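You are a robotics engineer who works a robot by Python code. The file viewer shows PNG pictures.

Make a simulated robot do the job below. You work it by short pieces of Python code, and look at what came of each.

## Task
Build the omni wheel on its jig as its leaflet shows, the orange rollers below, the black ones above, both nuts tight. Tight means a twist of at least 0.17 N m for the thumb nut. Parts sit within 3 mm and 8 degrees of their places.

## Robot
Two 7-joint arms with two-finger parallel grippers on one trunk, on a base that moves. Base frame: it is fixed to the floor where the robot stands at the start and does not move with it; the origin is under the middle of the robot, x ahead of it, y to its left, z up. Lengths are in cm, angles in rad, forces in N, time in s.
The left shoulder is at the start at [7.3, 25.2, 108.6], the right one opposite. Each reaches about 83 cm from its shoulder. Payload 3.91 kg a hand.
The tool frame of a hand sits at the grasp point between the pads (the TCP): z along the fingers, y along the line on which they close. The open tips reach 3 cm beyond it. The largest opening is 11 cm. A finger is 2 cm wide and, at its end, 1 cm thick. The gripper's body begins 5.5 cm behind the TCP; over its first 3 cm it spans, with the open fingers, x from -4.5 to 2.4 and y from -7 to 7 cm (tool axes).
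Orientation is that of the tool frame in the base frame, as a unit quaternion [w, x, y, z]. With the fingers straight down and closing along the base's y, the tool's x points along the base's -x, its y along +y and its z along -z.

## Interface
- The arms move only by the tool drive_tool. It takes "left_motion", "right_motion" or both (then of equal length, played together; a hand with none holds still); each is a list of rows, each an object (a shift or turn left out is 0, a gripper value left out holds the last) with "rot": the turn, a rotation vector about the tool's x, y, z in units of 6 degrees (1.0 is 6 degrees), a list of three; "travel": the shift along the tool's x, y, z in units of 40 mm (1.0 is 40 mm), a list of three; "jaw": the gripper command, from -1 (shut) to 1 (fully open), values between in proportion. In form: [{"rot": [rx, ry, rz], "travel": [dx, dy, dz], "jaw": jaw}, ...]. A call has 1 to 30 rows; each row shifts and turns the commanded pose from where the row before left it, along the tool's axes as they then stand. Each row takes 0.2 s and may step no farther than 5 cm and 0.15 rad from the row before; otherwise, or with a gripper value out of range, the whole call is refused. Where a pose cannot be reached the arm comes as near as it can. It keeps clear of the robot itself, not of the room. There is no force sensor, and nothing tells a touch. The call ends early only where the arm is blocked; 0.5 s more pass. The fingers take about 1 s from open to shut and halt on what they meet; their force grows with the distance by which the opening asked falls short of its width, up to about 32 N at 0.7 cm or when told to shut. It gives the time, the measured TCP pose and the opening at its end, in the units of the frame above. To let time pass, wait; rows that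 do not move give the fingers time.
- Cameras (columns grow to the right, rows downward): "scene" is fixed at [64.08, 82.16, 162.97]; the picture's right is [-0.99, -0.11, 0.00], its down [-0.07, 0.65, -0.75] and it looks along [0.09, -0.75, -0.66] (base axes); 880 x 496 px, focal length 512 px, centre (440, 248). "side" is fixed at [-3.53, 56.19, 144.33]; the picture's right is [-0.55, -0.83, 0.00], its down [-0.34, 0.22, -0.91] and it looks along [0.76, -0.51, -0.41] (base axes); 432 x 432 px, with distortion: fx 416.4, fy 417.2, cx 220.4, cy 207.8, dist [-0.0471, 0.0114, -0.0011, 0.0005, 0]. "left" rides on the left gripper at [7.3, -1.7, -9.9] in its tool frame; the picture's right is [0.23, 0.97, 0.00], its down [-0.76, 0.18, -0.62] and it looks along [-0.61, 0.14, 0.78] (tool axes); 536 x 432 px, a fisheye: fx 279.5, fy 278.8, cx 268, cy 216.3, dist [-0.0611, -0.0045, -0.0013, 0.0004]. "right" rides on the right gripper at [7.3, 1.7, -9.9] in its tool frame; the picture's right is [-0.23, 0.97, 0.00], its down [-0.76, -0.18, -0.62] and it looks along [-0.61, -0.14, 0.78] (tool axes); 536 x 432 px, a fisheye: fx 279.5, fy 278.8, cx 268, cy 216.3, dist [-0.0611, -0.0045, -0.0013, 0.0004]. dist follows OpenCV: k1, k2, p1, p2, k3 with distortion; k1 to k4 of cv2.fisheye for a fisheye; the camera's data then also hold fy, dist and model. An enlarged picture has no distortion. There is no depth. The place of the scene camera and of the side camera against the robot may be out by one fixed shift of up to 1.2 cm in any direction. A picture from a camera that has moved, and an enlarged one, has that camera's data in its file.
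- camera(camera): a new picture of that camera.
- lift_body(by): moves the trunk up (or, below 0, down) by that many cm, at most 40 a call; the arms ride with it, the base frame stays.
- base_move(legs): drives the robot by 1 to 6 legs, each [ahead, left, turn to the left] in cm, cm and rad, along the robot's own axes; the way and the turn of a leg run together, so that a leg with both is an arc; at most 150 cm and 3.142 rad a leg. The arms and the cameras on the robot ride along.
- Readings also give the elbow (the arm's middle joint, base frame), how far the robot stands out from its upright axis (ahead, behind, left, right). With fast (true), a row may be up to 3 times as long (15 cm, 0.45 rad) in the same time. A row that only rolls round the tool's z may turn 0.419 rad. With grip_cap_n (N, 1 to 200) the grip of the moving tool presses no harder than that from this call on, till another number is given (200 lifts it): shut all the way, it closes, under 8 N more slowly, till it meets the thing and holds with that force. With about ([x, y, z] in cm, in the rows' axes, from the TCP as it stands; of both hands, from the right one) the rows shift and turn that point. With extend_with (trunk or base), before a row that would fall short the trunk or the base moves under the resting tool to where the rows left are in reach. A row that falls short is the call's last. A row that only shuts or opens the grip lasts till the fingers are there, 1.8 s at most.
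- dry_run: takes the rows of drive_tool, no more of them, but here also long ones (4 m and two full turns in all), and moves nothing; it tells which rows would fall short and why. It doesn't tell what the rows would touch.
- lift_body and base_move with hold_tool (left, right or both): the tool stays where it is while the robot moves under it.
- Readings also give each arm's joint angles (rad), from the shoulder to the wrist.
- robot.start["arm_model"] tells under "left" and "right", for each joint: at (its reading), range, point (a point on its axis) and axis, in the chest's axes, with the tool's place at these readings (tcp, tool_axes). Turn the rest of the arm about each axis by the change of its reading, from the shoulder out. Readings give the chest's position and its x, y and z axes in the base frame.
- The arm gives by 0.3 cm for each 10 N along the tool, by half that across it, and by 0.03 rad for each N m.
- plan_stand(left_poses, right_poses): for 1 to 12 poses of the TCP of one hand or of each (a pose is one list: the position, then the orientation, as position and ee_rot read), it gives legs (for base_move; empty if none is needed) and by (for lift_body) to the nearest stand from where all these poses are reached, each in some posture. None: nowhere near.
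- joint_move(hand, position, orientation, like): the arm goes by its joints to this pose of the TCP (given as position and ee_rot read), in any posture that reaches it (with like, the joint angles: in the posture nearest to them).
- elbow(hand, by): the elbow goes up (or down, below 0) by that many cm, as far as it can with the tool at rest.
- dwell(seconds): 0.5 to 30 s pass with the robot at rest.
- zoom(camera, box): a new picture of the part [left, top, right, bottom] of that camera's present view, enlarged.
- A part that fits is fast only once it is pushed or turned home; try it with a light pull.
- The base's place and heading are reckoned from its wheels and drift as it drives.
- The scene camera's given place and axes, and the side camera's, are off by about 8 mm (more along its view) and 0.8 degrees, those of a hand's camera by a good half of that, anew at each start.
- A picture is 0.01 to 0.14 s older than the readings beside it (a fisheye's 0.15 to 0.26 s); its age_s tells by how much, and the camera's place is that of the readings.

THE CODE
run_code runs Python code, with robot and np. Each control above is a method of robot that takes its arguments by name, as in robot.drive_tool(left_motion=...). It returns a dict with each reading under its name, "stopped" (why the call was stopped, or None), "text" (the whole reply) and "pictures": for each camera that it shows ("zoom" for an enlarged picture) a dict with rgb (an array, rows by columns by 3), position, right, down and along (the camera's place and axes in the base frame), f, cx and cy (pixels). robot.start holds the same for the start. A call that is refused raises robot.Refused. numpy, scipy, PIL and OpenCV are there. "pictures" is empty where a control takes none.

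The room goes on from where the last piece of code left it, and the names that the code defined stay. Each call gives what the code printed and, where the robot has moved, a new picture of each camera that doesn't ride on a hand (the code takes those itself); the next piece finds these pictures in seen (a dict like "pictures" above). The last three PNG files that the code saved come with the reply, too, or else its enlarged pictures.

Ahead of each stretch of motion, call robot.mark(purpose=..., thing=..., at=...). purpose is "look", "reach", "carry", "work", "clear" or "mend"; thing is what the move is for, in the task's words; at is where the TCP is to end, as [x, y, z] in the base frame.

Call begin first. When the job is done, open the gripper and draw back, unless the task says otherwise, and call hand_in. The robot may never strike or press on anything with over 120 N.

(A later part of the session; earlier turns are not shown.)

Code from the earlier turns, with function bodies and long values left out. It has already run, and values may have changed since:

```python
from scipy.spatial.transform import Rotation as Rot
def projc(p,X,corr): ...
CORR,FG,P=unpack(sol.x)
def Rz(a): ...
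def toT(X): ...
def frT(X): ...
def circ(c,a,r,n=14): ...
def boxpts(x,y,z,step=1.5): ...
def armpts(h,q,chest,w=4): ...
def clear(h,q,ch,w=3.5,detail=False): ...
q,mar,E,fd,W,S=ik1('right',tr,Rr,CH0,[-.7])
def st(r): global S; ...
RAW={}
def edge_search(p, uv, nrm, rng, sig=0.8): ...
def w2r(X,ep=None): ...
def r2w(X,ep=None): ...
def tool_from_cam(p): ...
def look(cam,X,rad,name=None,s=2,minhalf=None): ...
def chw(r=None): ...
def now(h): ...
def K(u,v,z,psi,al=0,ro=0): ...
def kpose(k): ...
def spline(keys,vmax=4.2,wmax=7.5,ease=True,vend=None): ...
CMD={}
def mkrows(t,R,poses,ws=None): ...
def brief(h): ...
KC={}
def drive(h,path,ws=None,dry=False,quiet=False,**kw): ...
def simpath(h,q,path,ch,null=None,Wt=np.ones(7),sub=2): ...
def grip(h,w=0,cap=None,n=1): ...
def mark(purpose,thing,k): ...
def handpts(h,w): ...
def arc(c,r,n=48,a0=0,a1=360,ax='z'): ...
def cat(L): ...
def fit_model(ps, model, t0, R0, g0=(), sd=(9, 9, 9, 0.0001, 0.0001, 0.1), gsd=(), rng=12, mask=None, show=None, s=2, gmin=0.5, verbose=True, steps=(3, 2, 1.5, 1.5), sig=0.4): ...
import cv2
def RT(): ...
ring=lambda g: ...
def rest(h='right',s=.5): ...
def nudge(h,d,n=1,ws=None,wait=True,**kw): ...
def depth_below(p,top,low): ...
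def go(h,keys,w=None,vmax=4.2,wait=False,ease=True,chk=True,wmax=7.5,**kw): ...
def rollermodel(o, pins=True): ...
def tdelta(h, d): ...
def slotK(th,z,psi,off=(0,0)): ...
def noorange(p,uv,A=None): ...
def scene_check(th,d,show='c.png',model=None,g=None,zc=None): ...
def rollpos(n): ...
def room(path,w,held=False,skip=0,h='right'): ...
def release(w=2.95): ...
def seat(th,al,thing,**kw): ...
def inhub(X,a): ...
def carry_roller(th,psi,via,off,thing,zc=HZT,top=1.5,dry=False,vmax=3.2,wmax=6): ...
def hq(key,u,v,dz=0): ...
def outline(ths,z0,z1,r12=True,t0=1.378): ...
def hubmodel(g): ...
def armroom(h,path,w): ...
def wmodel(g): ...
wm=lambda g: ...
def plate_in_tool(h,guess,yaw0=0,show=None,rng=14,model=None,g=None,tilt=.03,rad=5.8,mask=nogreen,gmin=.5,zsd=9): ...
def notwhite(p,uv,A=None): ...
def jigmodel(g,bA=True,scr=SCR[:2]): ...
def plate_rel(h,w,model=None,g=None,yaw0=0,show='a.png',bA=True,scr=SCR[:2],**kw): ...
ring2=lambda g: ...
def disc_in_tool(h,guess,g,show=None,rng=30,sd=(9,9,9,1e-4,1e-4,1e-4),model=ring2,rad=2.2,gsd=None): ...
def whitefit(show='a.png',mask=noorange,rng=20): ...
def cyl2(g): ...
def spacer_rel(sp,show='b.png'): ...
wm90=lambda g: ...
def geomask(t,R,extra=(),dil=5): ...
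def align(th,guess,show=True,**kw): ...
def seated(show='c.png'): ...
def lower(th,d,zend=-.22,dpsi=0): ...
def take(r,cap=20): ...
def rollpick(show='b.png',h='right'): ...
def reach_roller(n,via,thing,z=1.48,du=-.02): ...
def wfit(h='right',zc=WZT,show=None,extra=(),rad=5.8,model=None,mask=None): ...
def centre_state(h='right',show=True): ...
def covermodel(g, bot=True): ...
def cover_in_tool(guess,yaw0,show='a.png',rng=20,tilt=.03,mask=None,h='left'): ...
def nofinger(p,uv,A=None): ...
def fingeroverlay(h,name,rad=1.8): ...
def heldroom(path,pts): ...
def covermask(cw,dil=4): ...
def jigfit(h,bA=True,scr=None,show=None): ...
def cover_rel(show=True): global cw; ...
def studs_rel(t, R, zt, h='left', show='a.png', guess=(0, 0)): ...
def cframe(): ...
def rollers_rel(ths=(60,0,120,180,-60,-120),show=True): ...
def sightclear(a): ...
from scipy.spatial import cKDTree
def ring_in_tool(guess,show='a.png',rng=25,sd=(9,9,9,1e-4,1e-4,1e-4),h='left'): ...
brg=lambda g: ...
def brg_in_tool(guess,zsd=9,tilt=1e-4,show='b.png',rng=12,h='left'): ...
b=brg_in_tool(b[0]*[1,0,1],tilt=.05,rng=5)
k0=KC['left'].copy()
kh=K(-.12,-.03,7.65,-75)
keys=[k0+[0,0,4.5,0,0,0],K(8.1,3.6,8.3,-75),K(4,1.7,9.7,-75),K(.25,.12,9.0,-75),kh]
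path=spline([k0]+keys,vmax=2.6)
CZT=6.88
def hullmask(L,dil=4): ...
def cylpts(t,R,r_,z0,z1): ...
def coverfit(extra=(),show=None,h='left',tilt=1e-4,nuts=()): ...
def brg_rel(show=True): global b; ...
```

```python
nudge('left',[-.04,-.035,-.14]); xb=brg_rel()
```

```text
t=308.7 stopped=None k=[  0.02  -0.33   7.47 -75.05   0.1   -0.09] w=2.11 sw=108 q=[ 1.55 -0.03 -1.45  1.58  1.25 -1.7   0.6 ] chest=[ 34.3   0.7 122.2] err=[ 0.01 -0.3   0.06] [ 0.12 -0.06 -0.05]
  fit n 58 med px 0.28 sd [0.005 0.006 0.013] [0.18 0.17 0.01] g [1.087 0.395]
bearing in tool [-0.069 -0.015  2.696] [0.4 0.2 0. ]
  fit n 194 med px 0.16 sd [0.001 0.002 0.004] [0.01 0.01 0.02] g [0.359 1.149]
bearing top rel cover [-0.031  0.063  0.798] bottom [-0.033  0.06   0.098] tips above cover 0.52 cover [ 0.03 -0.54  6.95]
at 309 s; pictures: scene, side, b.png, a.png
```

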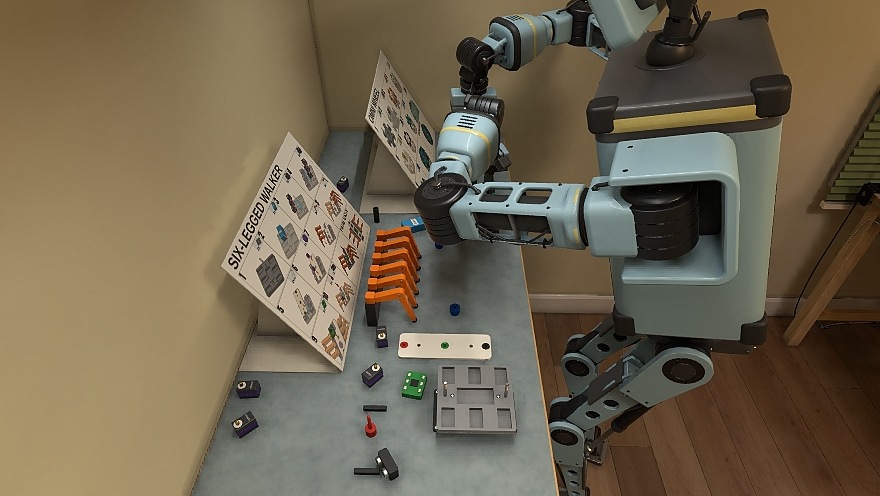

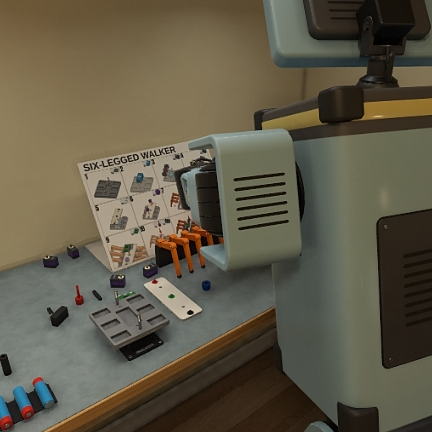

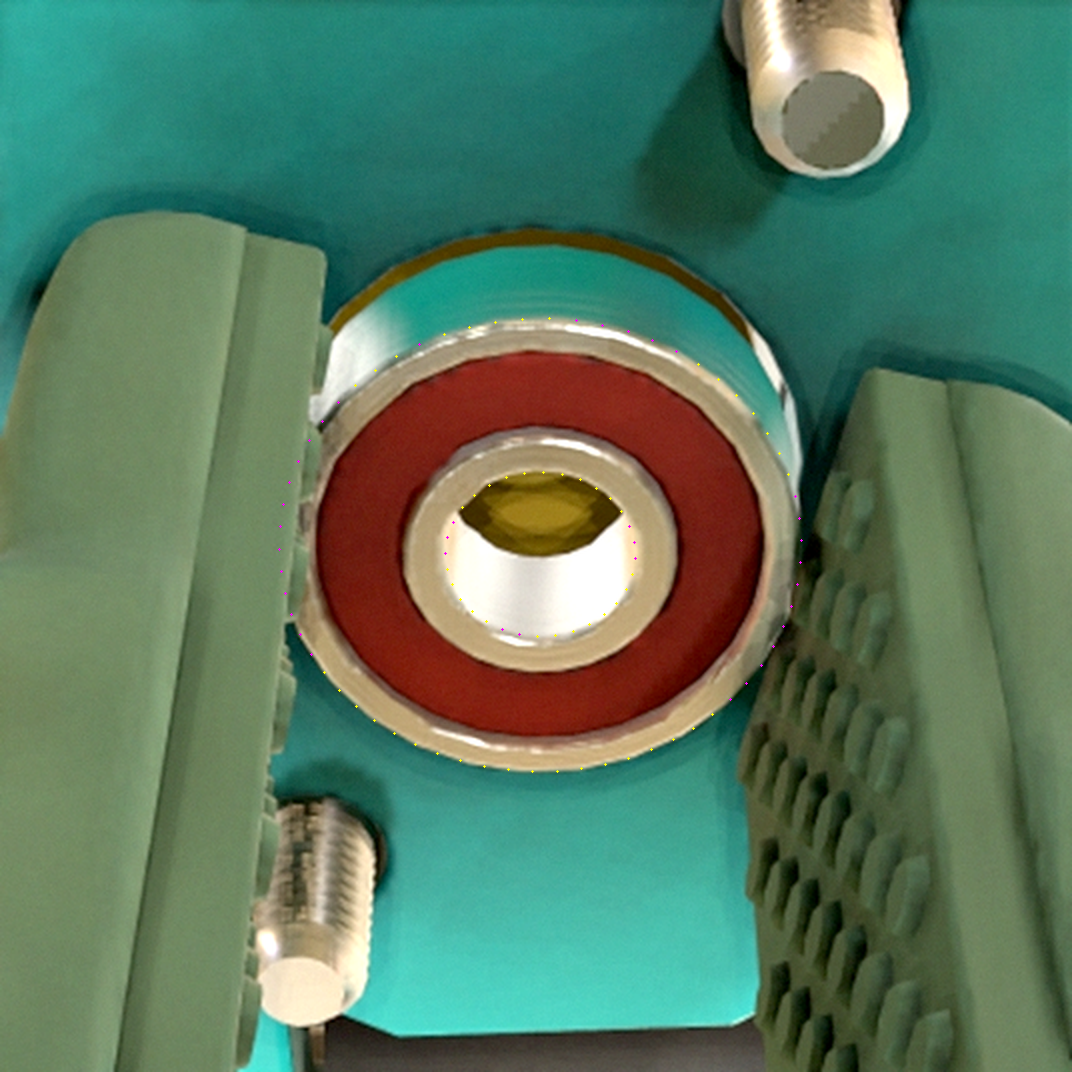

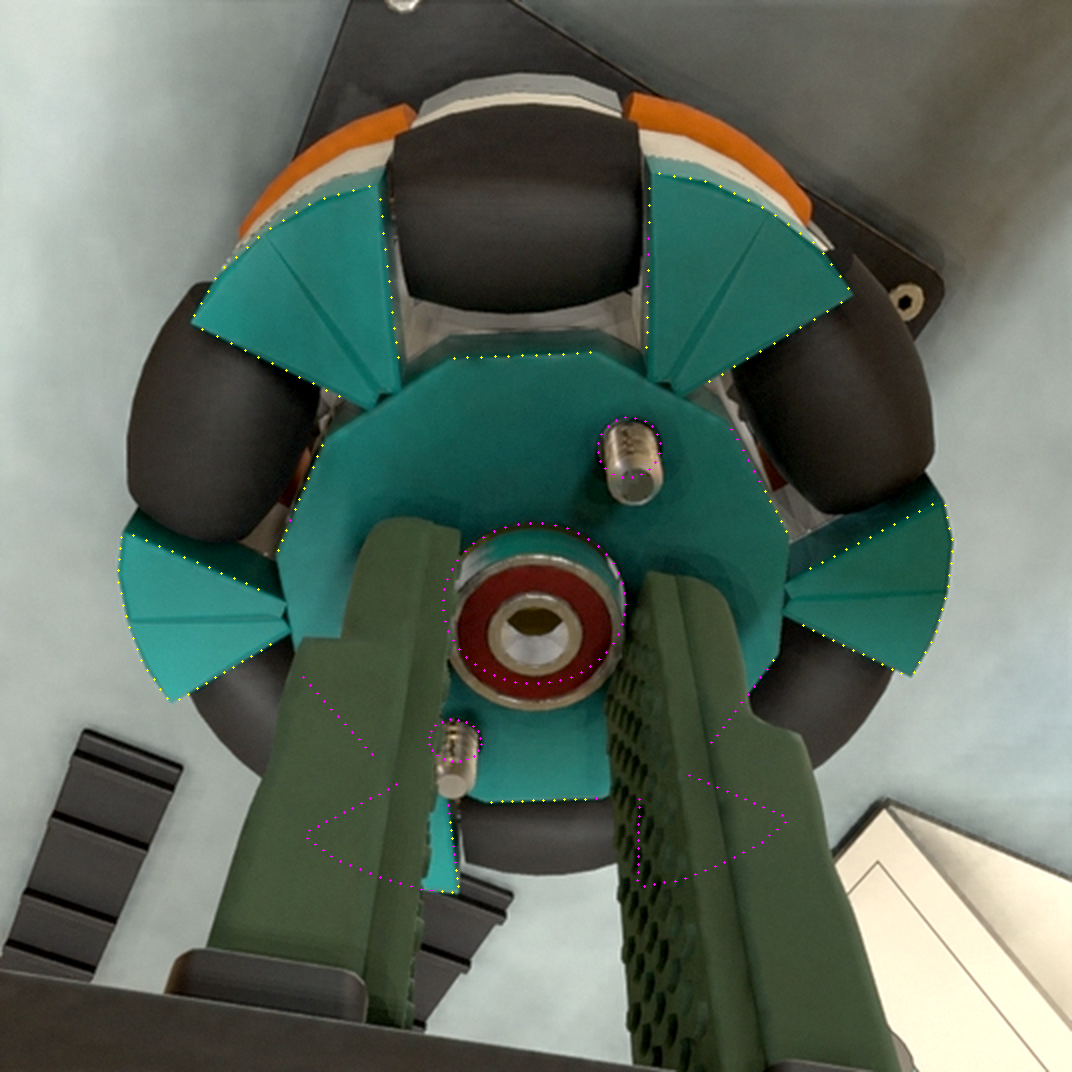

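```python
k0=KC['left'].copy()
drive('left',np.array([k0+[.01,-.045,z,0,0,0] for z in(-.06,-.17,-.28)]),quiet=True); rest('left'); brief('left'); xb=brg_rel()
```

```text
t=310.0 stopped=None k=[  0.08  -0.29   7.16 -75.05   0.05  -0.09] w=2.11 sw=108 q=[ 1.55 -0.03 -1.45  1.57  1.25 -1.7   0.6 ] chest=[ 34.3   0.7 122.2] err=[ 0.05 -0.22  0.03] [ 0.07 -0.07 -0.05]
  fit n 56 med px 0.28 sd [0.005 0.006 0.013] [0.18 0.18 0.01] g [1.087 0.395]
bearing in tool [-0.069 -0.015  2.693] [0.4 0.1 0. ]
  fit n 194 med px 0.18 sd [0.001 0.002 0.004] [0.01 0.01 0.02] g [0.359 1.149]
bearing top rel cover [ 0.005 -0.031  0.477] bottom [ 0.003 -0.033 -0.223] tips above cover 0.2 cover [ 0.04 -0.26  7.  ]
at 310 s; pictures: scene, side, b.png, a.png
```

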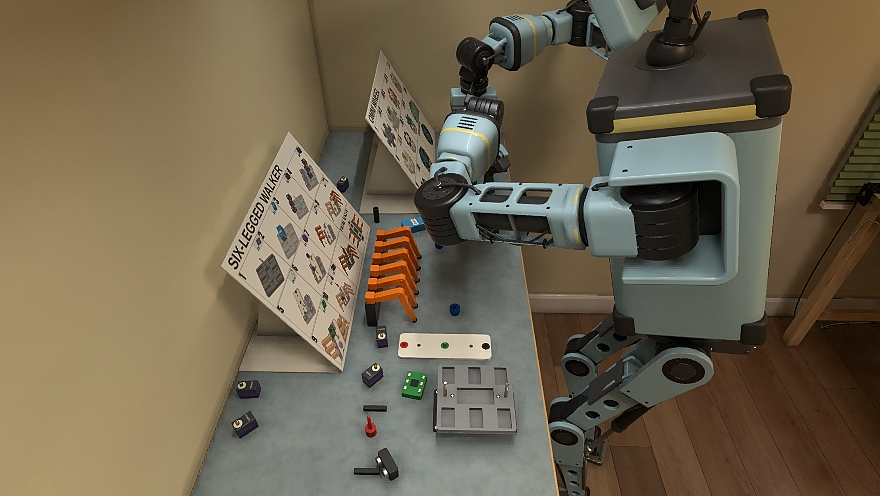

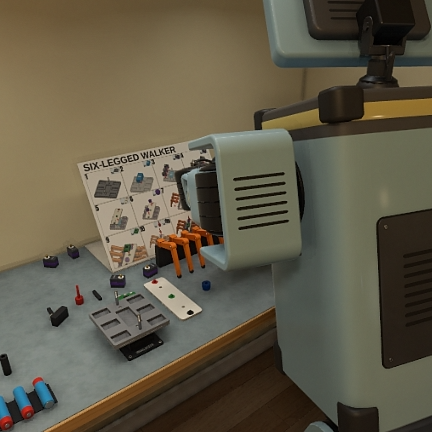

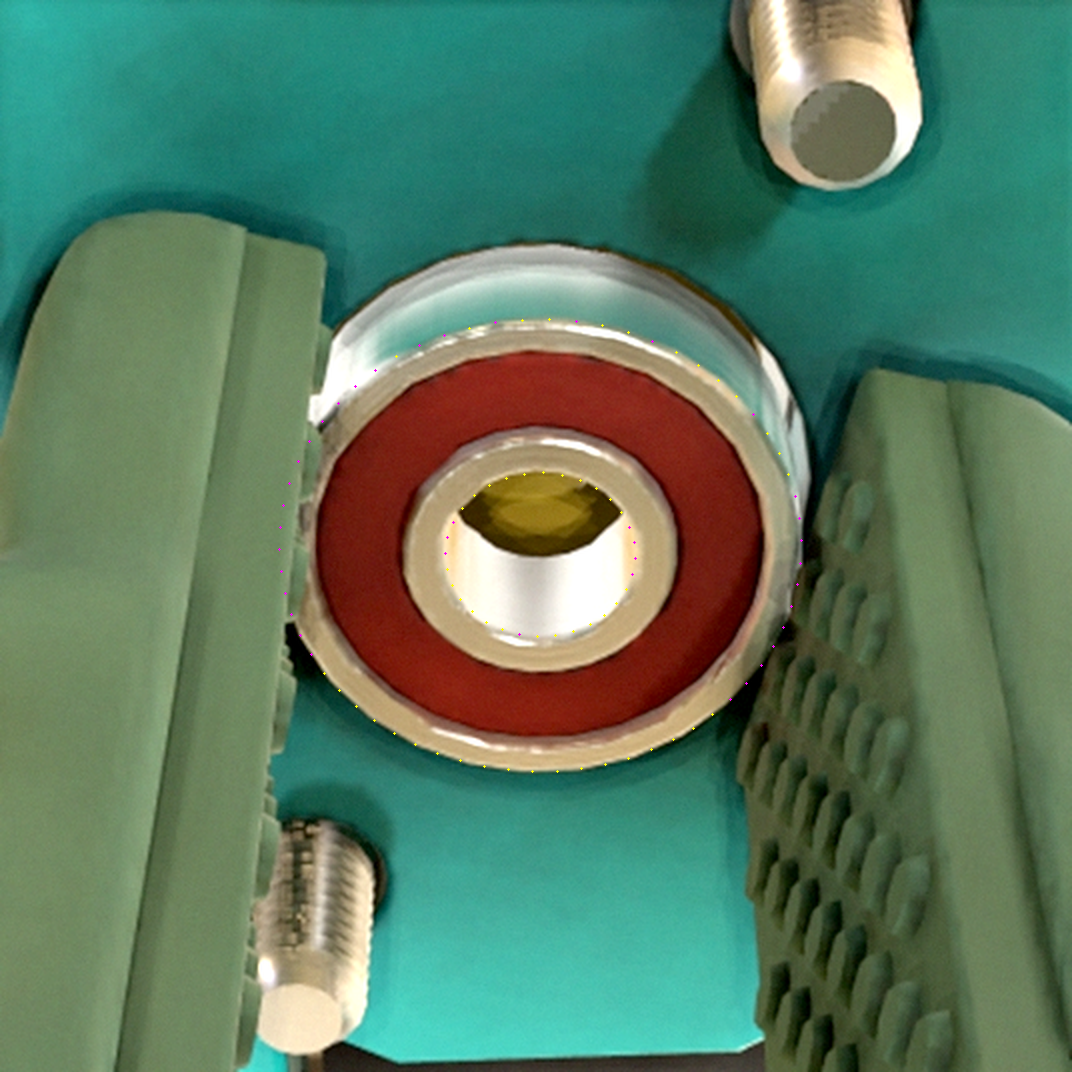

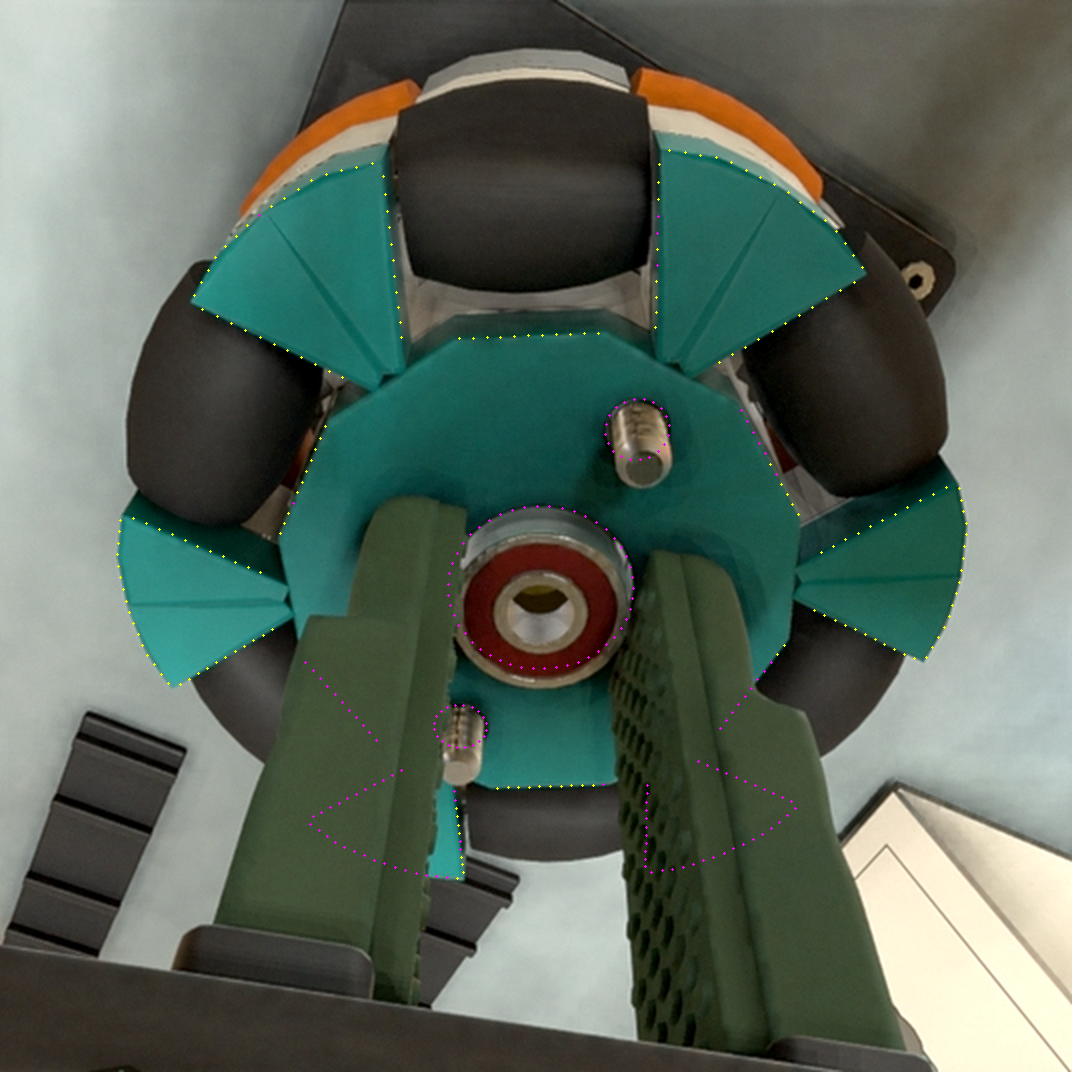

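```python
nudge('left',[0,0,-.13],wait=False)
mark('clear','bearing',KC['left']); grip('left',2.9); rest('left')
t,R,p=coverfit(); tt,RR=p['tool']['left']
b=brg_in_tool((t-tt)@RR,zsd=.2,tilt=.05,rng=10); print('bearing top rel cover',((b[2]-t)@R).round(3))
```

```text
t=310.4 stopped=None k=[  0.06  -0.26   7.03 -75.07   0.14  -0.13] w=2.11 sw=108 q=[ 1.55 -0.03 -1.45  1.57  1.24 -1.7   0.6 ] chest=[ 34.3   0.7 122.2] err=[ 0.04 -0.19  0.03] [ 0.17 -0.09 -0.07]
t=311.2 stopped=None k=[  0.13  -0.23   6.96 -75.06   0.11  -0.12] w=2.88 sw=108 q=[ 1.55 -0.03 -1.45  1.57  1.24 -1.7   0.6 ] chest=[ 34.3   0.7 122.2] err=[ 0.11 -0.16 -0.04] [ 0.14 -0.09 -0.06]
  fit n 232 med px 0.19 sd [0.001 0.002 0.003] [0.01 0.01 0.02] g [0.359 1.149]
  fit n 77 med px 0.31 sd [0.004 0.006 0.013] [0.16 0.17 0.01] g [1.087 0.395]
bearing in tool [-0.131  0.04   3.192] [-0.2  0.5  0. ]
bearing top rel cover [ 0.096 -0.029 -0.131]
at 312 s; pictures: scene, side, b.png
```

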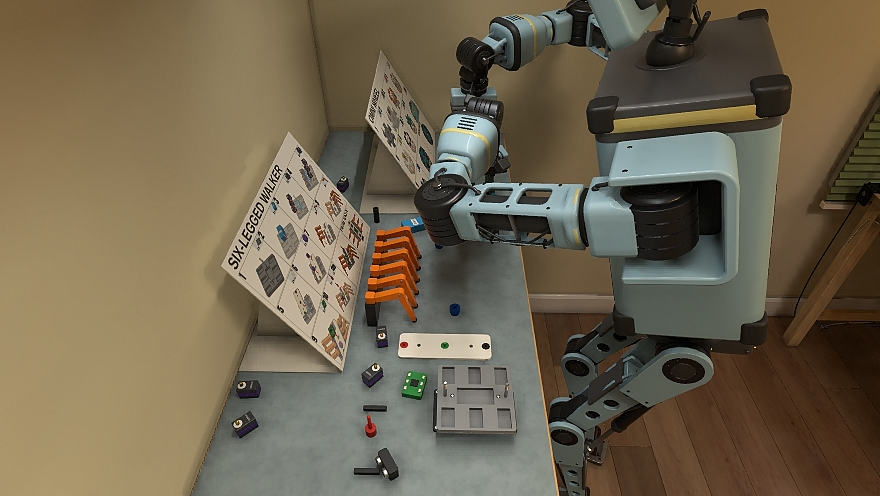

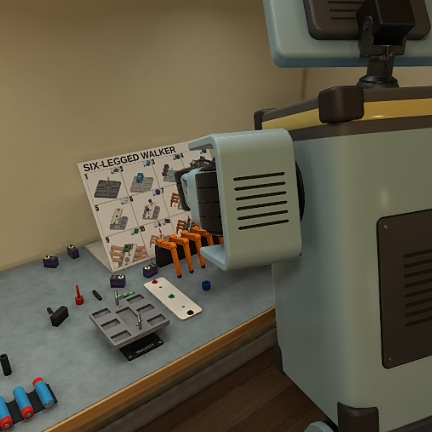

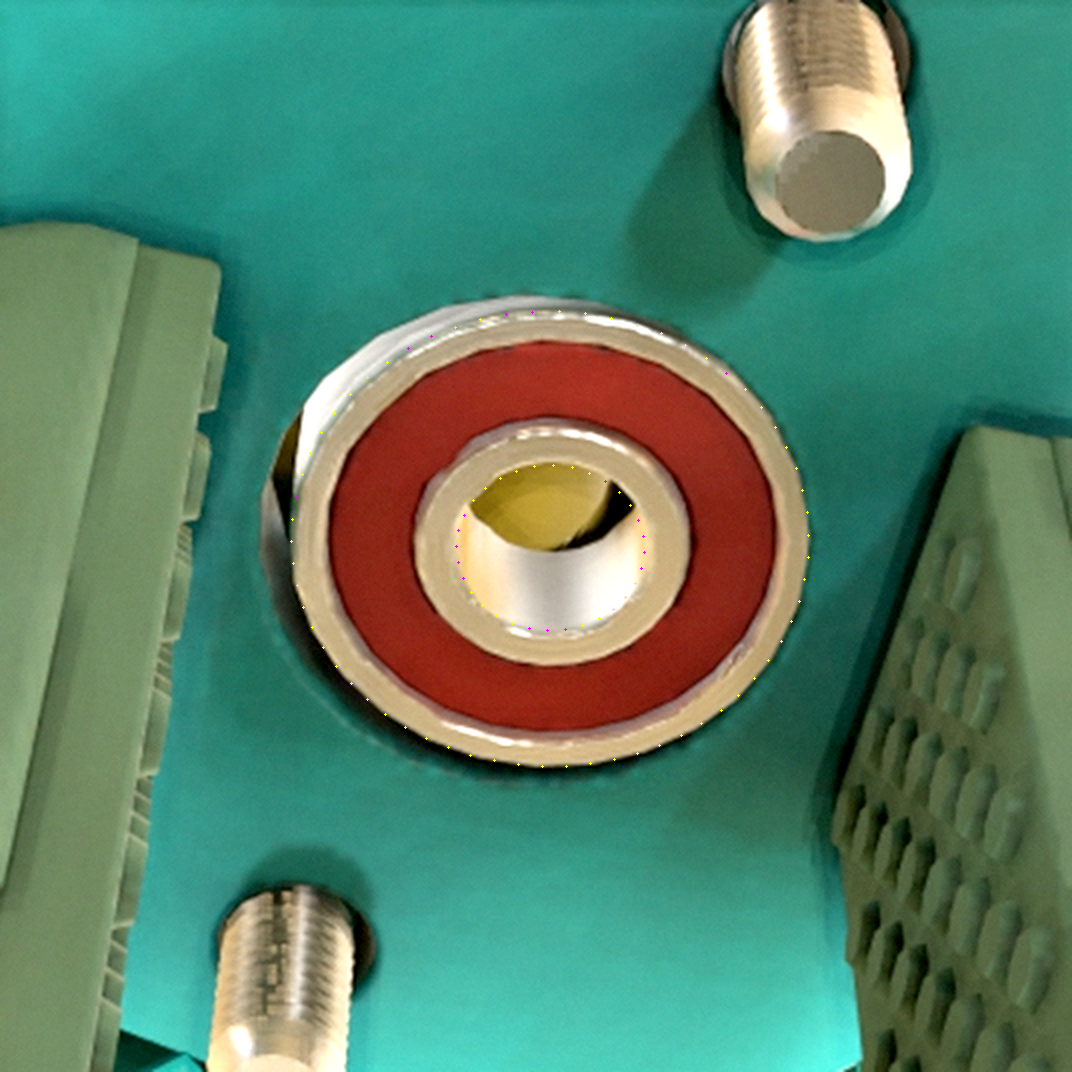

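```python
t,R,p=coverfit()
for zt in(1.02,1.1): o=studs_rel(t,R,zt,guess=(.0,.0),show=None)
def nutmodel(g,side=None):
    # top face at z=0; a flat faces +x; g: apothem, hole r
    L=[arc([0,0,0],g[1],20)]; hw=g[0]*np.tan(np.pi/12)
    for k in range(12):
        Q=Rz(np.radians(30*k)); y=np.linspace(-.7,.7,6)*hw; L.append((np.stack([np.full(6,g[0]),y,0*y],1)@Q.T,np.tile(Q@[0,1.,0],(6,1))))
    return cat(L)
def nutfit(h,X,R,g=(1.06,.31),gsd=(1e-4,1e-4),zsd=1e-4,tilt=1e-4,rng=15,show='b.png',yaws=(0,10,20),mask=None,p=None,verbose=True):
    p=p or look(h,X,1.9); best=None
    for y0 in yaws:
        t,R_,g_=fit_model(p,nutmodel,X,R@Rz(np.radians(y0)),g,sd=(9,9,zsd,tilt,tilt,.3),gsd=list(gsd),rng=rng,mask=mask or nofinger,steps=(6,4,3,2,1.5),gmin=.15,verbose=False)
        A,D=nutmodel(g_); A=A@R_.T+t; uv=projc(p,A,CORR); tg=projc(p,A+.01*D@R_.T,CORR)-uv; nr=np.stack([tg[:,1],-tg[:,0]],1); nr/=np.linalg.norm(nr,axis=1)[:,None]
        tt_,gg=edge_search(p,uv,nr,3); sc=np.mean(np.abs(tt_[gg.argmax(1)])<=.6)
        if best is None or sc>best[0]: best=(sc,t,R_,g_)
    t,R_,g_=fit_model(p,nutmodel,best[1],best[2],best[3],sd=(9,9,zsd,tilt,tilt,.3),gsd=list(gsd),rng=0,mask=mask or nofinger,steps=(2,1.5),gmin=.15,show=show,verbose=verbose)
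    return t,R_,g_,best[0],p
X=t+R@[9.43,8.78,-6.93+1.5]
n=nutfit('left',X,R,gsd=(.1,.1),rng=30); print((n[0]-t)@R,(np.degrees(Rot.from_matrix(R.T@n[1]).as_rotvec())[2])%30,n[3])
```

```text
fit n 232 med px 0.21 sd [0.001 0.002 0.003] [0.01 0.01 0.02] g [0.359 1.149]
studs [[-0.025, 2.352], [-0.037, -2.356]] mid [-0.031 -0.002] spacing 4.708 yaw -0.15
studs [[-0.044, 2.378], [-0.06, -2.293]] mid [-0.052  0.043] spacing 4.67 yaw -0.19
  fit n 92 med px 0.08 sd [0.001 0.001 0.   ] [0.01 0.01 0.46] g [1.051 0.338]
[ 9.428  8.535 -5.43 ] 0.8369144385079657 0.9565217391304348
at 312 s; pictures: s.png, b.png
```

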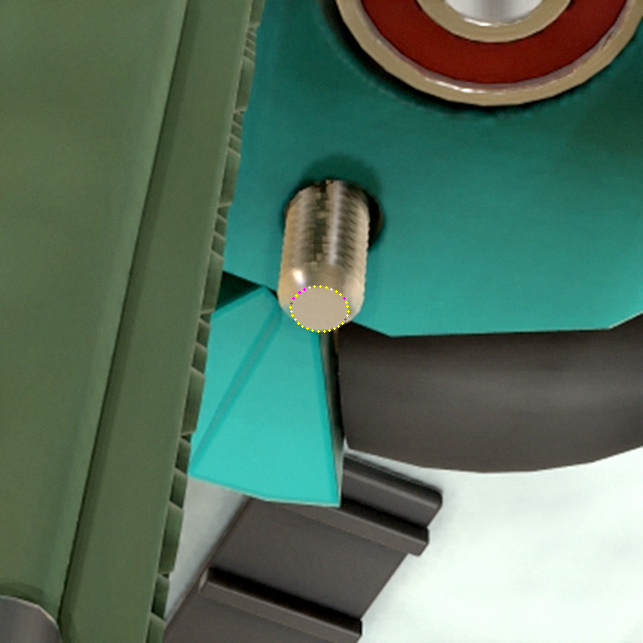

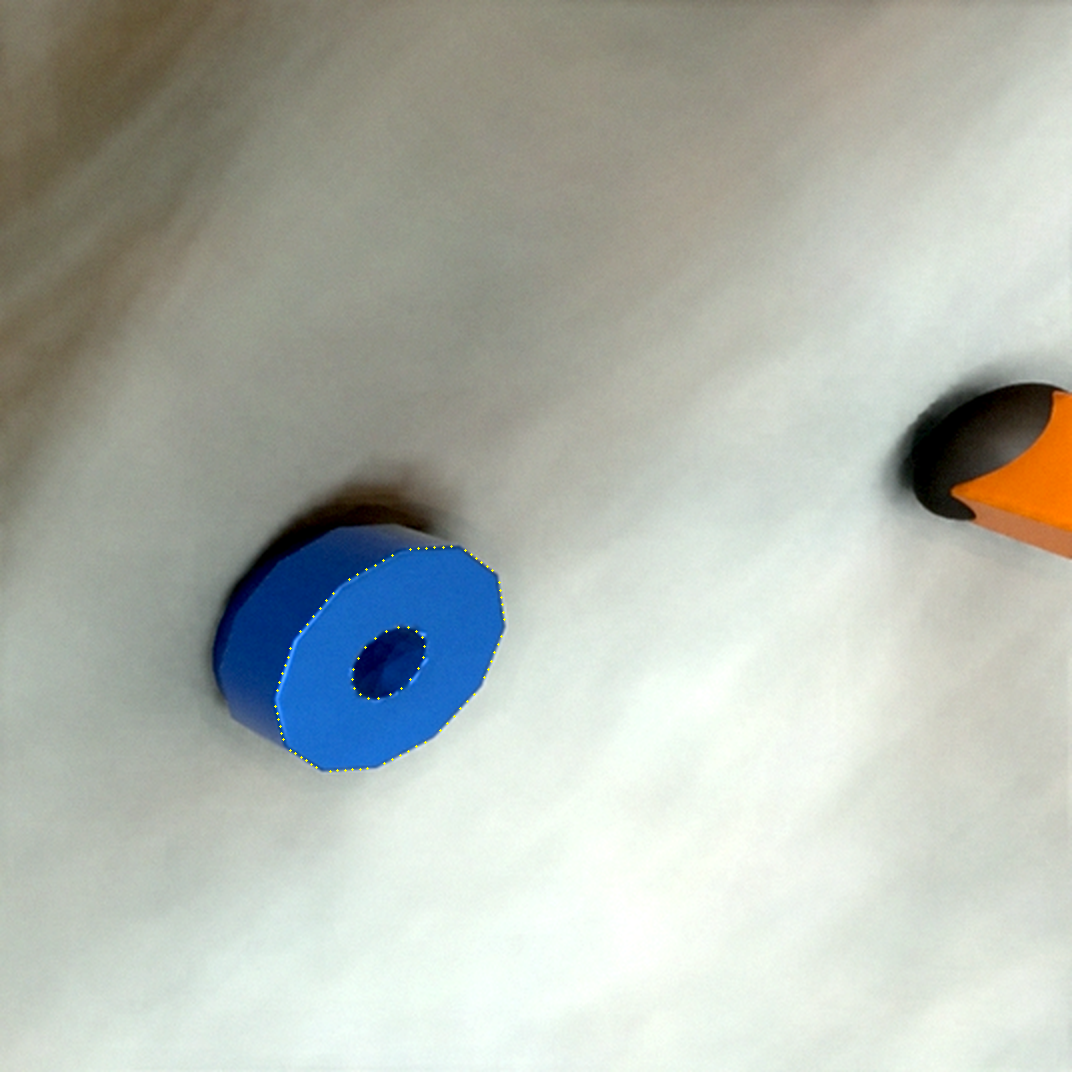

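```python
N2=np.array([9.42,8.47]); k0=KC['left'].copy()
for ps in(-59,-29,1,31):
    kb=K(*N2,.45,ps); print(ps,room(np.array([kb+[0,0,1,0,0,0],kb]),3.1,h='left'),heldroom(np.array([kb+[0,0,1,0,0,0],kb]),np.vstack(handpts('left',3.1))))
pa=spline([k0,K(0,0,10,-60),K(*N2,.45,1),K(0,-2.4,8.5,45)]); Q=simpath('left',np.array(S['left_joint angles']),pa,chw()); q=Q[-1].copy(); print(q.round(2))
for kr in (KC['right'],K(.5,-31,12,-85)):
    Qr=simpath('right',np.array(S['right_joint angles']),spline([KC['right'],kr+1e-3]),chw()); ar=armpts('right',Qr[-1],chw(),3); Pr=np.vstack([ar['body'],ar['fore'],ar['upper']]); L=[]
    for q7 in np.linspace(2.9,-2.9,13):
        q[6]=q7; a=armpts('left',q,chw(),3); L.append((round(cKDTree(Pr).query(np.vstack([a['body'],a['fore']]))[0].min(),1),clear('left',q,chw(),3,True).get('leaf',9)))
    print(L)
```

```text
-59 (5.44, 2.61, -0.08) {'legs': -0.1, 'jig': 2.9}
-29 (5.01, 2.5, 0.33) {'legs': 0.3, 'jig': 2.8}
1 (5.03, 3.17, 0.61) {'leaf': 7.6, 'legs': 0.6, 'jig': 2.2}
31 (4.66, 5.17, 0.41) {'leaf': 7.9, 'legs': 0.4, 'jig': 2.3}
[ 1.38 -0.14 -1.22  1.49  1.02 -1.9   2.58]
[(np.float64(1.6), 9), (np.float64(3.7), 9), (np.float64(4.0), 9), (np.float64(3.6), 9), (np.float64(4.9), 9), (np.float64(4.9), 9), (np.float64(4.9), 9), (np.float64(4.0), 9), (np.float64(3.7), 9), (np.float64(3.8), 9), (np.float64(4.2), 9), (np.float64(1.1), 9), (np.float64(0.9), 9)]
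[(np.float64(8.8), 9), (np.float64(12.0), 9), (np.float64(13.3), 9), (np.float64(13.0), 9), (np.float64(13.8), 9), (np.float64(14.4), 9), (np.float64(14.3), 9), (np.float64(13.4), 9), (np.float64(13.0), 9), (np.float64(13.1), 9), (np.float64(13.2), 9), (np.float64(10.5), 9), (np.float64(9.0), 9)]
at 312 s; pictures: none, as the robot has not moved
```

```python
def drive2(pl,pr,wl=None,wr=None,dry=False,**kw):
    rl=mkrows(*CMD['left'],[kpose(k) for k in pl],wl); rr=mkrows(*CMD['right'],[kpose(k) for k in pr],wr)
    r_=st(robot.drive_tool(left_motion=rl,right_motion=rr,**kw))
    if r_['stopped'] or 'short' in r_['text'] or 'block' in r_['text']: print(r_['text']); raise RuntimeError('stopped')
    for h,p_ in(('left',pl),('right',pr)): CMD[h]=kpose(p_[-1]); KC[h]=np.array(p_[-1])
k0=KC['left'].copy(); kn=K(N2[0]-.05,N2[1]-.05,2.5,1)
keys=[k0+[0,0,2.1,0,0,0],K(4,3.6,9.9,-45),K(8.6,7.7,8,-12),K(kn[0],kn[1],4.6,-1),kn]
path=spline([k0]+keys,vmax=3,wmax=8); print(path[:,:4].round(1)); print(room(np.vstack([k0,path]),2.9,h='left',skip=-1),armroom('left',path,2.9))
kr0=KC['right'].copy(); kr=K(.5,-31,12.5,-85); s_=np.linspace(0,1,len(path)+1)[1:]; s_=3*s_**2-2*s_**3; pr=kr0+(kr-kr0)*s_[:,None]; print(armroom('right',pr,2.9))
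rm=room(np.vstack([k0,path]),2.9,h='left',skip=-1); assert min(rm)>.5
mark('reach','thumb nut',kn-[0,0,2.05,0,0,0]); drive2(path,pr); rest('left'); brief('left'); brief('right')
def nut_in_tool(guess,g=(1.055,.338),zsd=1e-4,tilt=1e-4,show='b.png',rng=15,h='left',gsd=(1e-4,1e-4),yaws=(0,10,20),verbose=True):
    now(h); tt,RR=tool_from_cam(RAW[h][1]); R0=RR@np.diag([1.,-1,-1])
    t,R,g_,sc,p=nutfit(h,tt+RR@np.array(guess,float),R0,g=g,gsd=gsd,zsd=zsd,tilt=tilt,rng=rng,show=show,yaws=yaws,verbose=verbose)
    M=R0.T@R; yaw=(np.degrees(np.arctan2(M[1,0],M[0,0]))+15)%30-15
    if verbose: print('nut in tool',((t-tt)@RR).round(3),'tilt',np.degrees(M[:2,2]).round(1),'yaw',round(yaw,1),'score',round(sc,2),'table',toT(r2w(t)).round(2))
    return (t-tt)@RR,yaw,t,R,p,g_
nt=nut_in_tool([0,0,4.0],gsd=(.1,.1))
```

```text
[[  0.   -0.1   8.4 -75. ]
 [  0.7   0.6   9.6 -69.5]
 [  1.7   1.5   9.8 -62. ]
 [  2.7   2.4   9.9 -54.4]
 [  3.8   3.4   9.9 -46.8]
 [  4.8   4.3   9.8 -39.3]
 [  6.    5.4   9.6 -31.7]
 [  7.1   6.4   9.1 -24.1]
 [  8.1   7.3   8.5 -16.5]
 [  8.9   7.9   7.5  -9. ]
 [  9.4   8.4   5.   -1.8]
 [  9.4   8.4   3.3   0.6]
 [  9.4   8.4   2.5   1. ]]
(1.19, 2.01, 1.92) {'legs': 2.6, 'table': 5.9}
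{}
t=315.2 stopped=None k=[ 9.48  8.19  2.57  0.97  0.23 -0.  ] w=2.88 sw=109 q=[ 1.44  0.26 -1.39  1.62  1.16 -1.65  1.67] chest=[ 34.3   0.7 122.2] err=[ 0.12 -0.23  0.07] [-0.    0.23 -0.03]
t=315.2 stopped=None k=[  0.59 -31.22  12.5  -84.95  -0.05  -0.08] w=2.92 sw=-85 q=[ 1.94  1.06 -1.73  1.66 -1.55  1.48 -1.41] chest=[ 34.3   0.7 122.2] err=[ 0.08 -0.22 -0.  ] [-0.04 -0.08  0.05]
  fit n 84 med px 0.22 sd [0.001 0.001 0.   ] [0.01 0.01 0.23] g [1.059 0.337]
nut in tool [-0.005  0.123  4.   ] tilt [ 0. -0.] yaw 0.5 score 0.76 table [9.48 8.27 1.58]
at 315 s; pictures: scene, side, b.png
```

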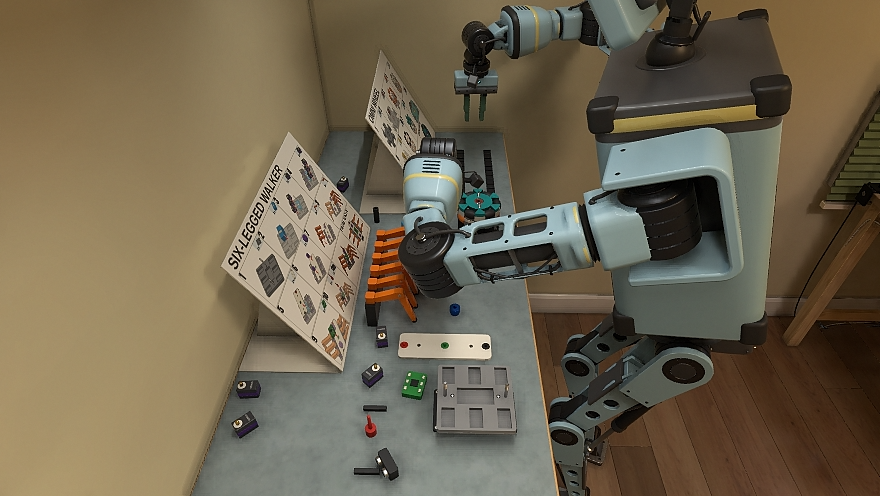

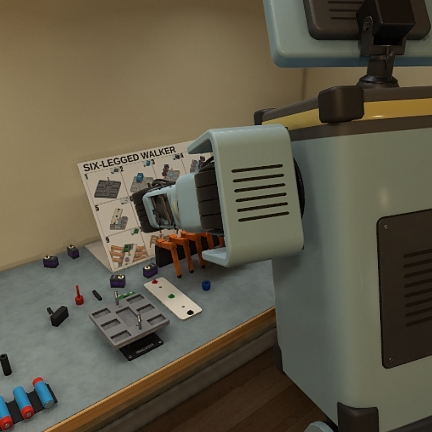

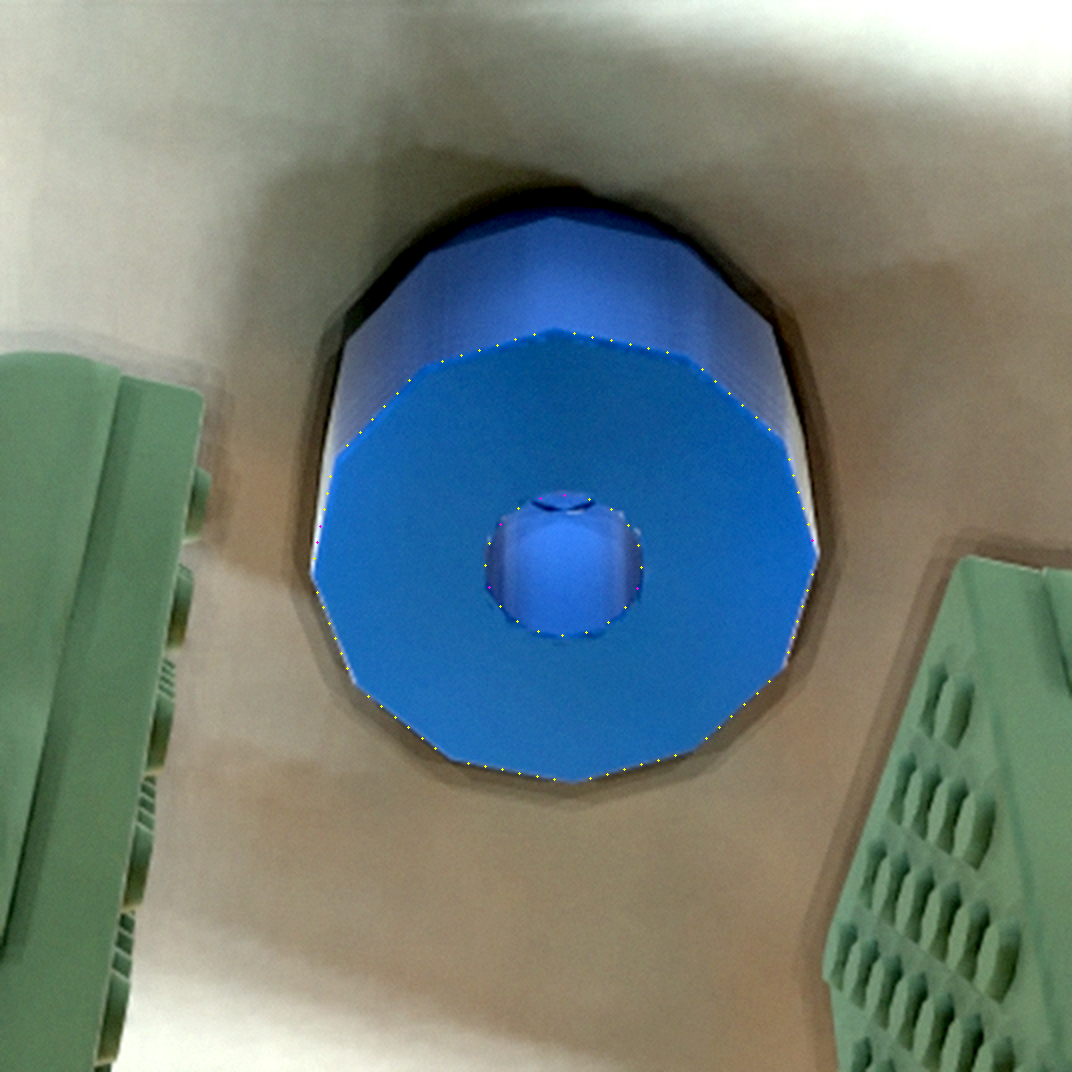

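```python
NG=(1.0625,.338)
k0=KC['left'].copy(); d=tdelta('left',[-.02,.1,2.13])
drive('left',np.array([k0+np.r_[d*f,0,0,0] for f in(.45,.82,1)]),quiet=True); rest('left'); brief('left')
nt=nut_in_tool([0,0,1.9],g=NG,zsd=.2,yaws=(0,))
tj,Rj=jigfit('left',bA=False,scr=[(4.4,4.4)]) if False else (None,None)
if abs(nt[0][0])<.12 and abs(nt[0][1])<.2 and abs(nt[0][2]-1.9)<.2:
    grip('left',0,cap=15); rest('left'); nt=nut_in_tool(nt[0]*[1,0,1],g=NG,zsd=.05,tilt=.03,yaws=(0,),rng=6)
```

```text
t=316.8 stopped=None k=[9.43 8.25 0.39 0.99 0.23 0.01] w=2.88 sw=108 q=[ 1.42  0.26 -1.43  1.6   1.14 -1.6   1.66] chest=[ 34.3   0.7 122.3] err=[ 0.05 -0.27  0.02] [-0.01  0.23 -0.01]
  fit n 86 med px 0.2 sd [0.003 0.001 0.005] [0.01 0.01 0.19] g [1.062 0.338]
nut in tool [-0.032 -0.006  1.971] tilt [ 0. -0.] yaw 0.4 score 0.78 table [9.39 8.13 1.39]
t=317.8 stopped=None k=[9.43 8.25 0.38 0.99 0.23 0.01] w=1.99 sw=108 q=[ 1.42  0.26 -1.43  1.6   1.14 -1.6   1.66] chest=[ 34.3   0.7 122.3] err=[ 0.06 -0.27  0.01] [-0.01  0.23 -0.01]
  fit n 55 med px 0.12 sd [0.013 0.005 0.022] [0.13 0.21 0.24] g [1.062 0.338]
nut in tool [0.052 0.    1.907] tilt [-1.4 -0.2] yaw 7.7 score 0.68 table [9.32 8.13 1.45]
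at 318 s; pictures: scene, side, b.png
```

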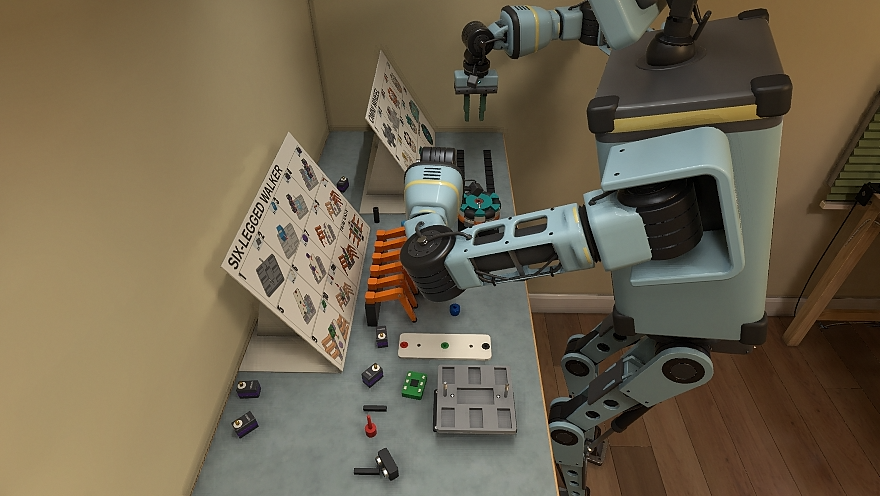

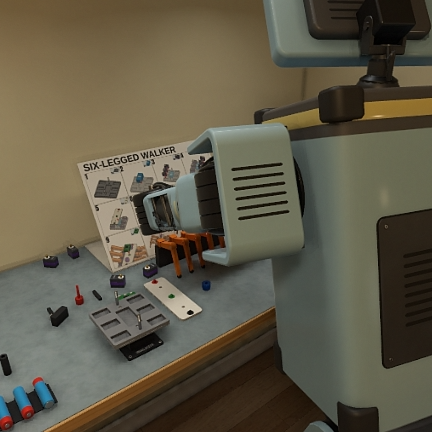

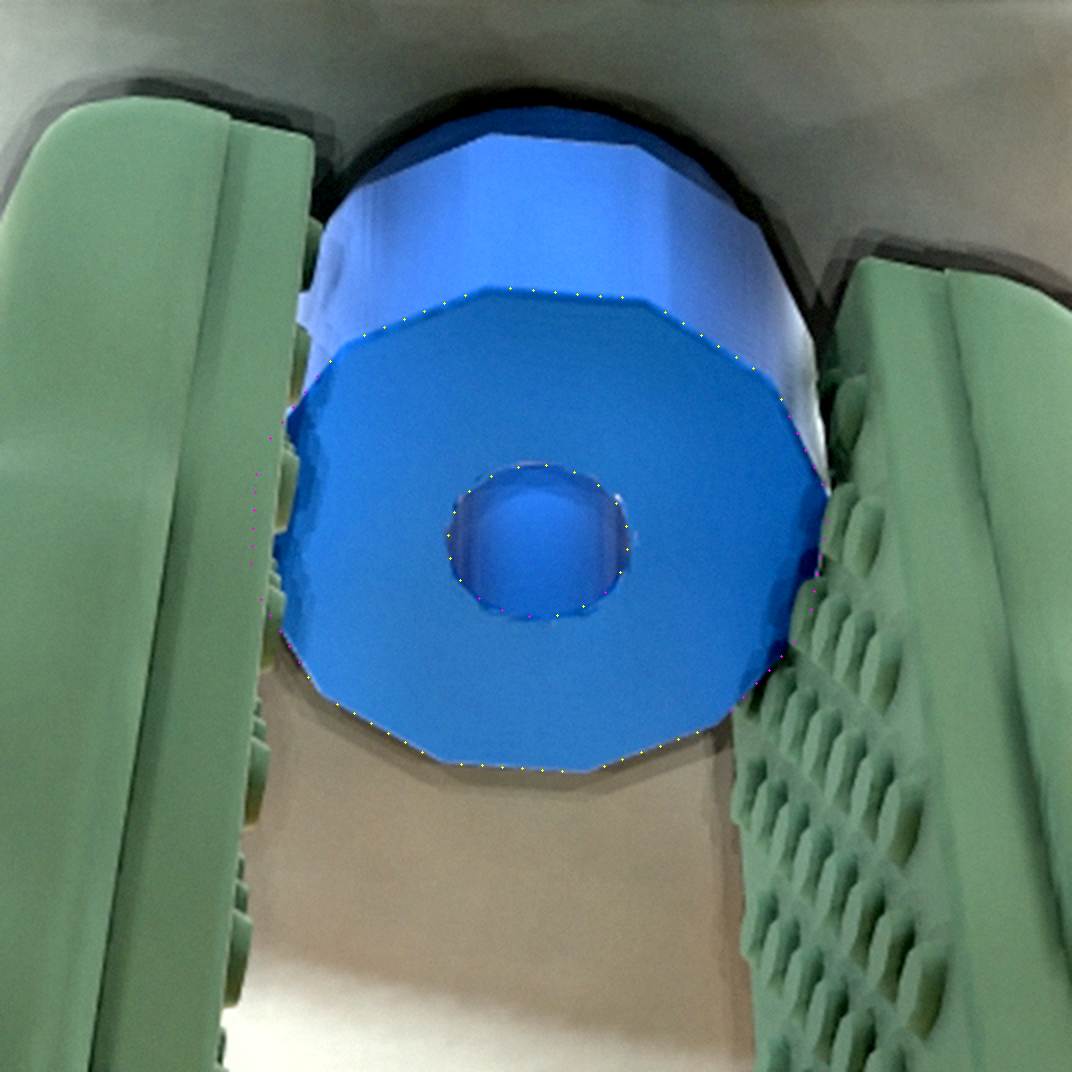

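```python
nt=nut_in_tool([.02,0,1.96],g=NG,zsd=1e-4,tilt=.03,yaws=(7,),rng=6,show=None)
k0=KC['left'].copy(); PS0=51; ks=K(-.09,-2.4,8.95,PS0)
keys=[k0+[0,0,4.5,0,0,0],K(8.4,7.4,8.6,9),K(4.2,2.4,10.4,29),K(.4,-1.85,10.1,47),ks]
path=spline([k0]+keys,vmax=3,wmax=8); print(path[:,:4].round(1)); print(room(np.vstack([k0,path]),2.1,h='left',skip=-1),armroom('left',path,2.1))
rows=mkrows(*CMD['left'],[kpose(k) for k in path])+[dict(rot=[0,0,4.0])]*14
print(len(rows)); r_=robot.dry_run(left_motion=rows); print(r_['text'])
```

```text
fit n 56 med px 0.13 sd [0.001 0.001 0.   ] [0.14 0.07 0.24] g [1.063 0.338]
nut in tool [0.02  0.008 1.96 ] tilt [-0.9 -0.2] yaw 7.7 score 0.61 table [9.35 8.14 1.39]
[[ 9.4  8.5  1.7  1. ]
 [ 9.4  8.5  4.7  1. ]
 [ 8.9  8.   7.5  5.1]
 [ 7.7  6.6  9.2 12.9]
 [ 6.   4.6 10.1 20.8]
 [ 4.3  2.5 10.4 28.6]
 [ 2.5  0.5 10.4 36.5]
 [ 0.8 -1.4 10.2 44.3]
 [ 0.1 -2.2  9.6 49.1]
 [-0.1 -2.4  9.  51. ]]
(1.1, 2.2, 0.65) {'legs': 4.0}
24
every row is in reach
at 318 s; pictures: scene, side, 1320_zoom.png
```

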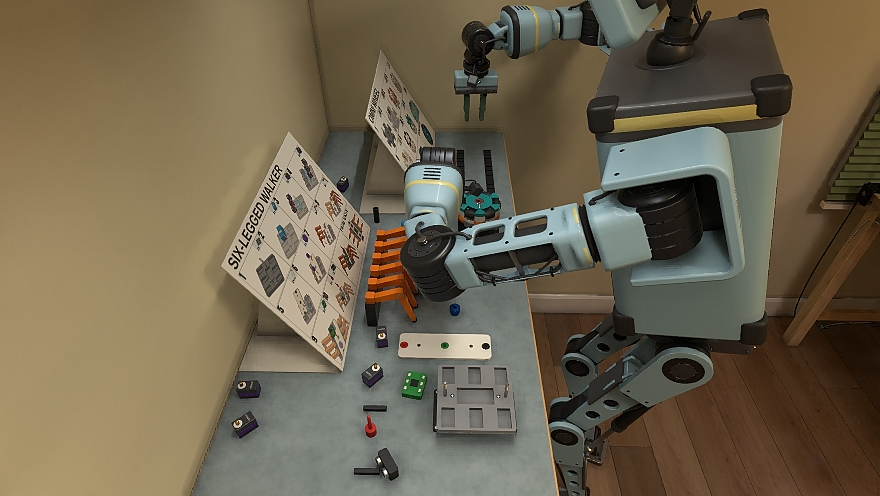

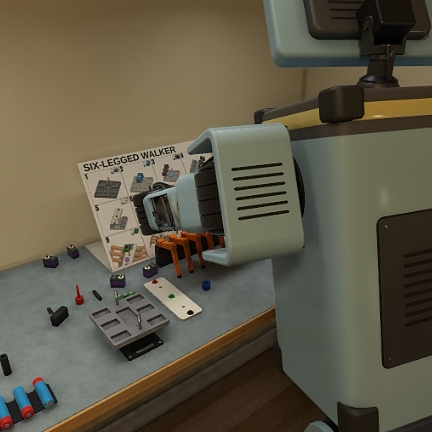

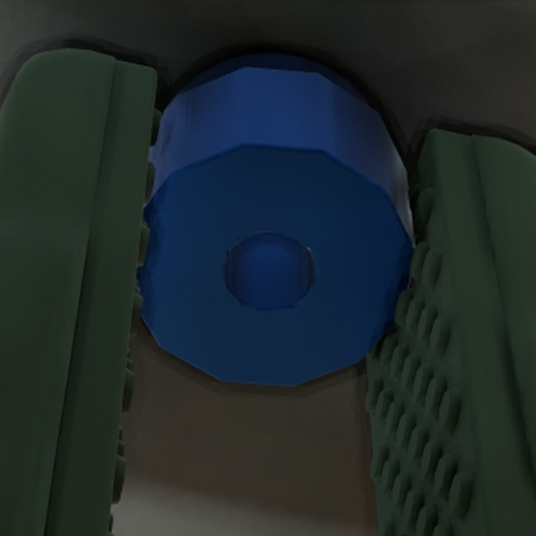

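```python
mark('carry','thumb nut',ks-[0,0,.55,0,0,0]); go('left',keys,wait=True,vmax=3,wmax=8)
STUD={1:np.array([-.03,2.36,1.04]),-1:np.array([-.042,-2.34,1.04])}; ON=[]
def nut_rel(s_,show=True,zsd=1e-4,yaws=None):
    global nt
    nt=nut_in_tool(nt[0],g=NG,zsd=zsd,tilt=.03,yaws=yaws or (nt[1],),rng=6,show='b.png' if show else None)
    t,R,p=coverfit([cylpts(nt[2],nt[3],1.12,0,-1.6)],'a.png' if show else None,nuts=ON)
    X=(nt[2]-t)@R-STUD[s_]; ax=R.T@nt[3][:,2]; tt,RR=p['tool']['left']; T=(tt+RR@[0,0,2.97]-t)@R
    print('nut top rel stud tip',X.round(3),'bottom',(X-1.6*ax).round(3),'| tool axis rel stud',(T-STUD[s_])[:2].round(3),'tips above cover',T[2].round(2),'cover',toT(r2w(t)).round(2))
    return X-1.6*ax,t,R
xn=nut_rel(-1)
```

```text
t=321.3 stopped=None k=[-0.04 -2.66  8.91 51.06  0.08  0.02] w=1.99 sw=114 q=[ 1.52 -0.11 -1.36  1.48  1.2  -1.77  2.75] chest=[ 34.3   0.7 122.3] err=[ 0.05 -0.25 -0.04] [-0.08  0.04  0.06]
  fit n 45 med px 0.25 sd [0.002 0.001 0.   ] [0.08 0.21 0.34] g [1.062 0.338]
nut in tool [0.011 0.009 1.96 ] tilt [-1.9 -0.8] yaw 7.7 score 0.36 table [-0.04 -2.71  9.96]
  fit n 172 med px 0.26 sd [0.001 0.002 0.004] [0.01 0.01 0.02] g [0.359 1.149]
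nut top rel stud tip [-0.177  0.032  2.049] bottom [-0.196 -0.026  0.45 ] | tool axis rel stud [-0.165  0.034] tips above cover 2.08 cover [ 0.16 -0.4   6.87]
at 321 s; pictures: scene, side, b.png, a.png
```

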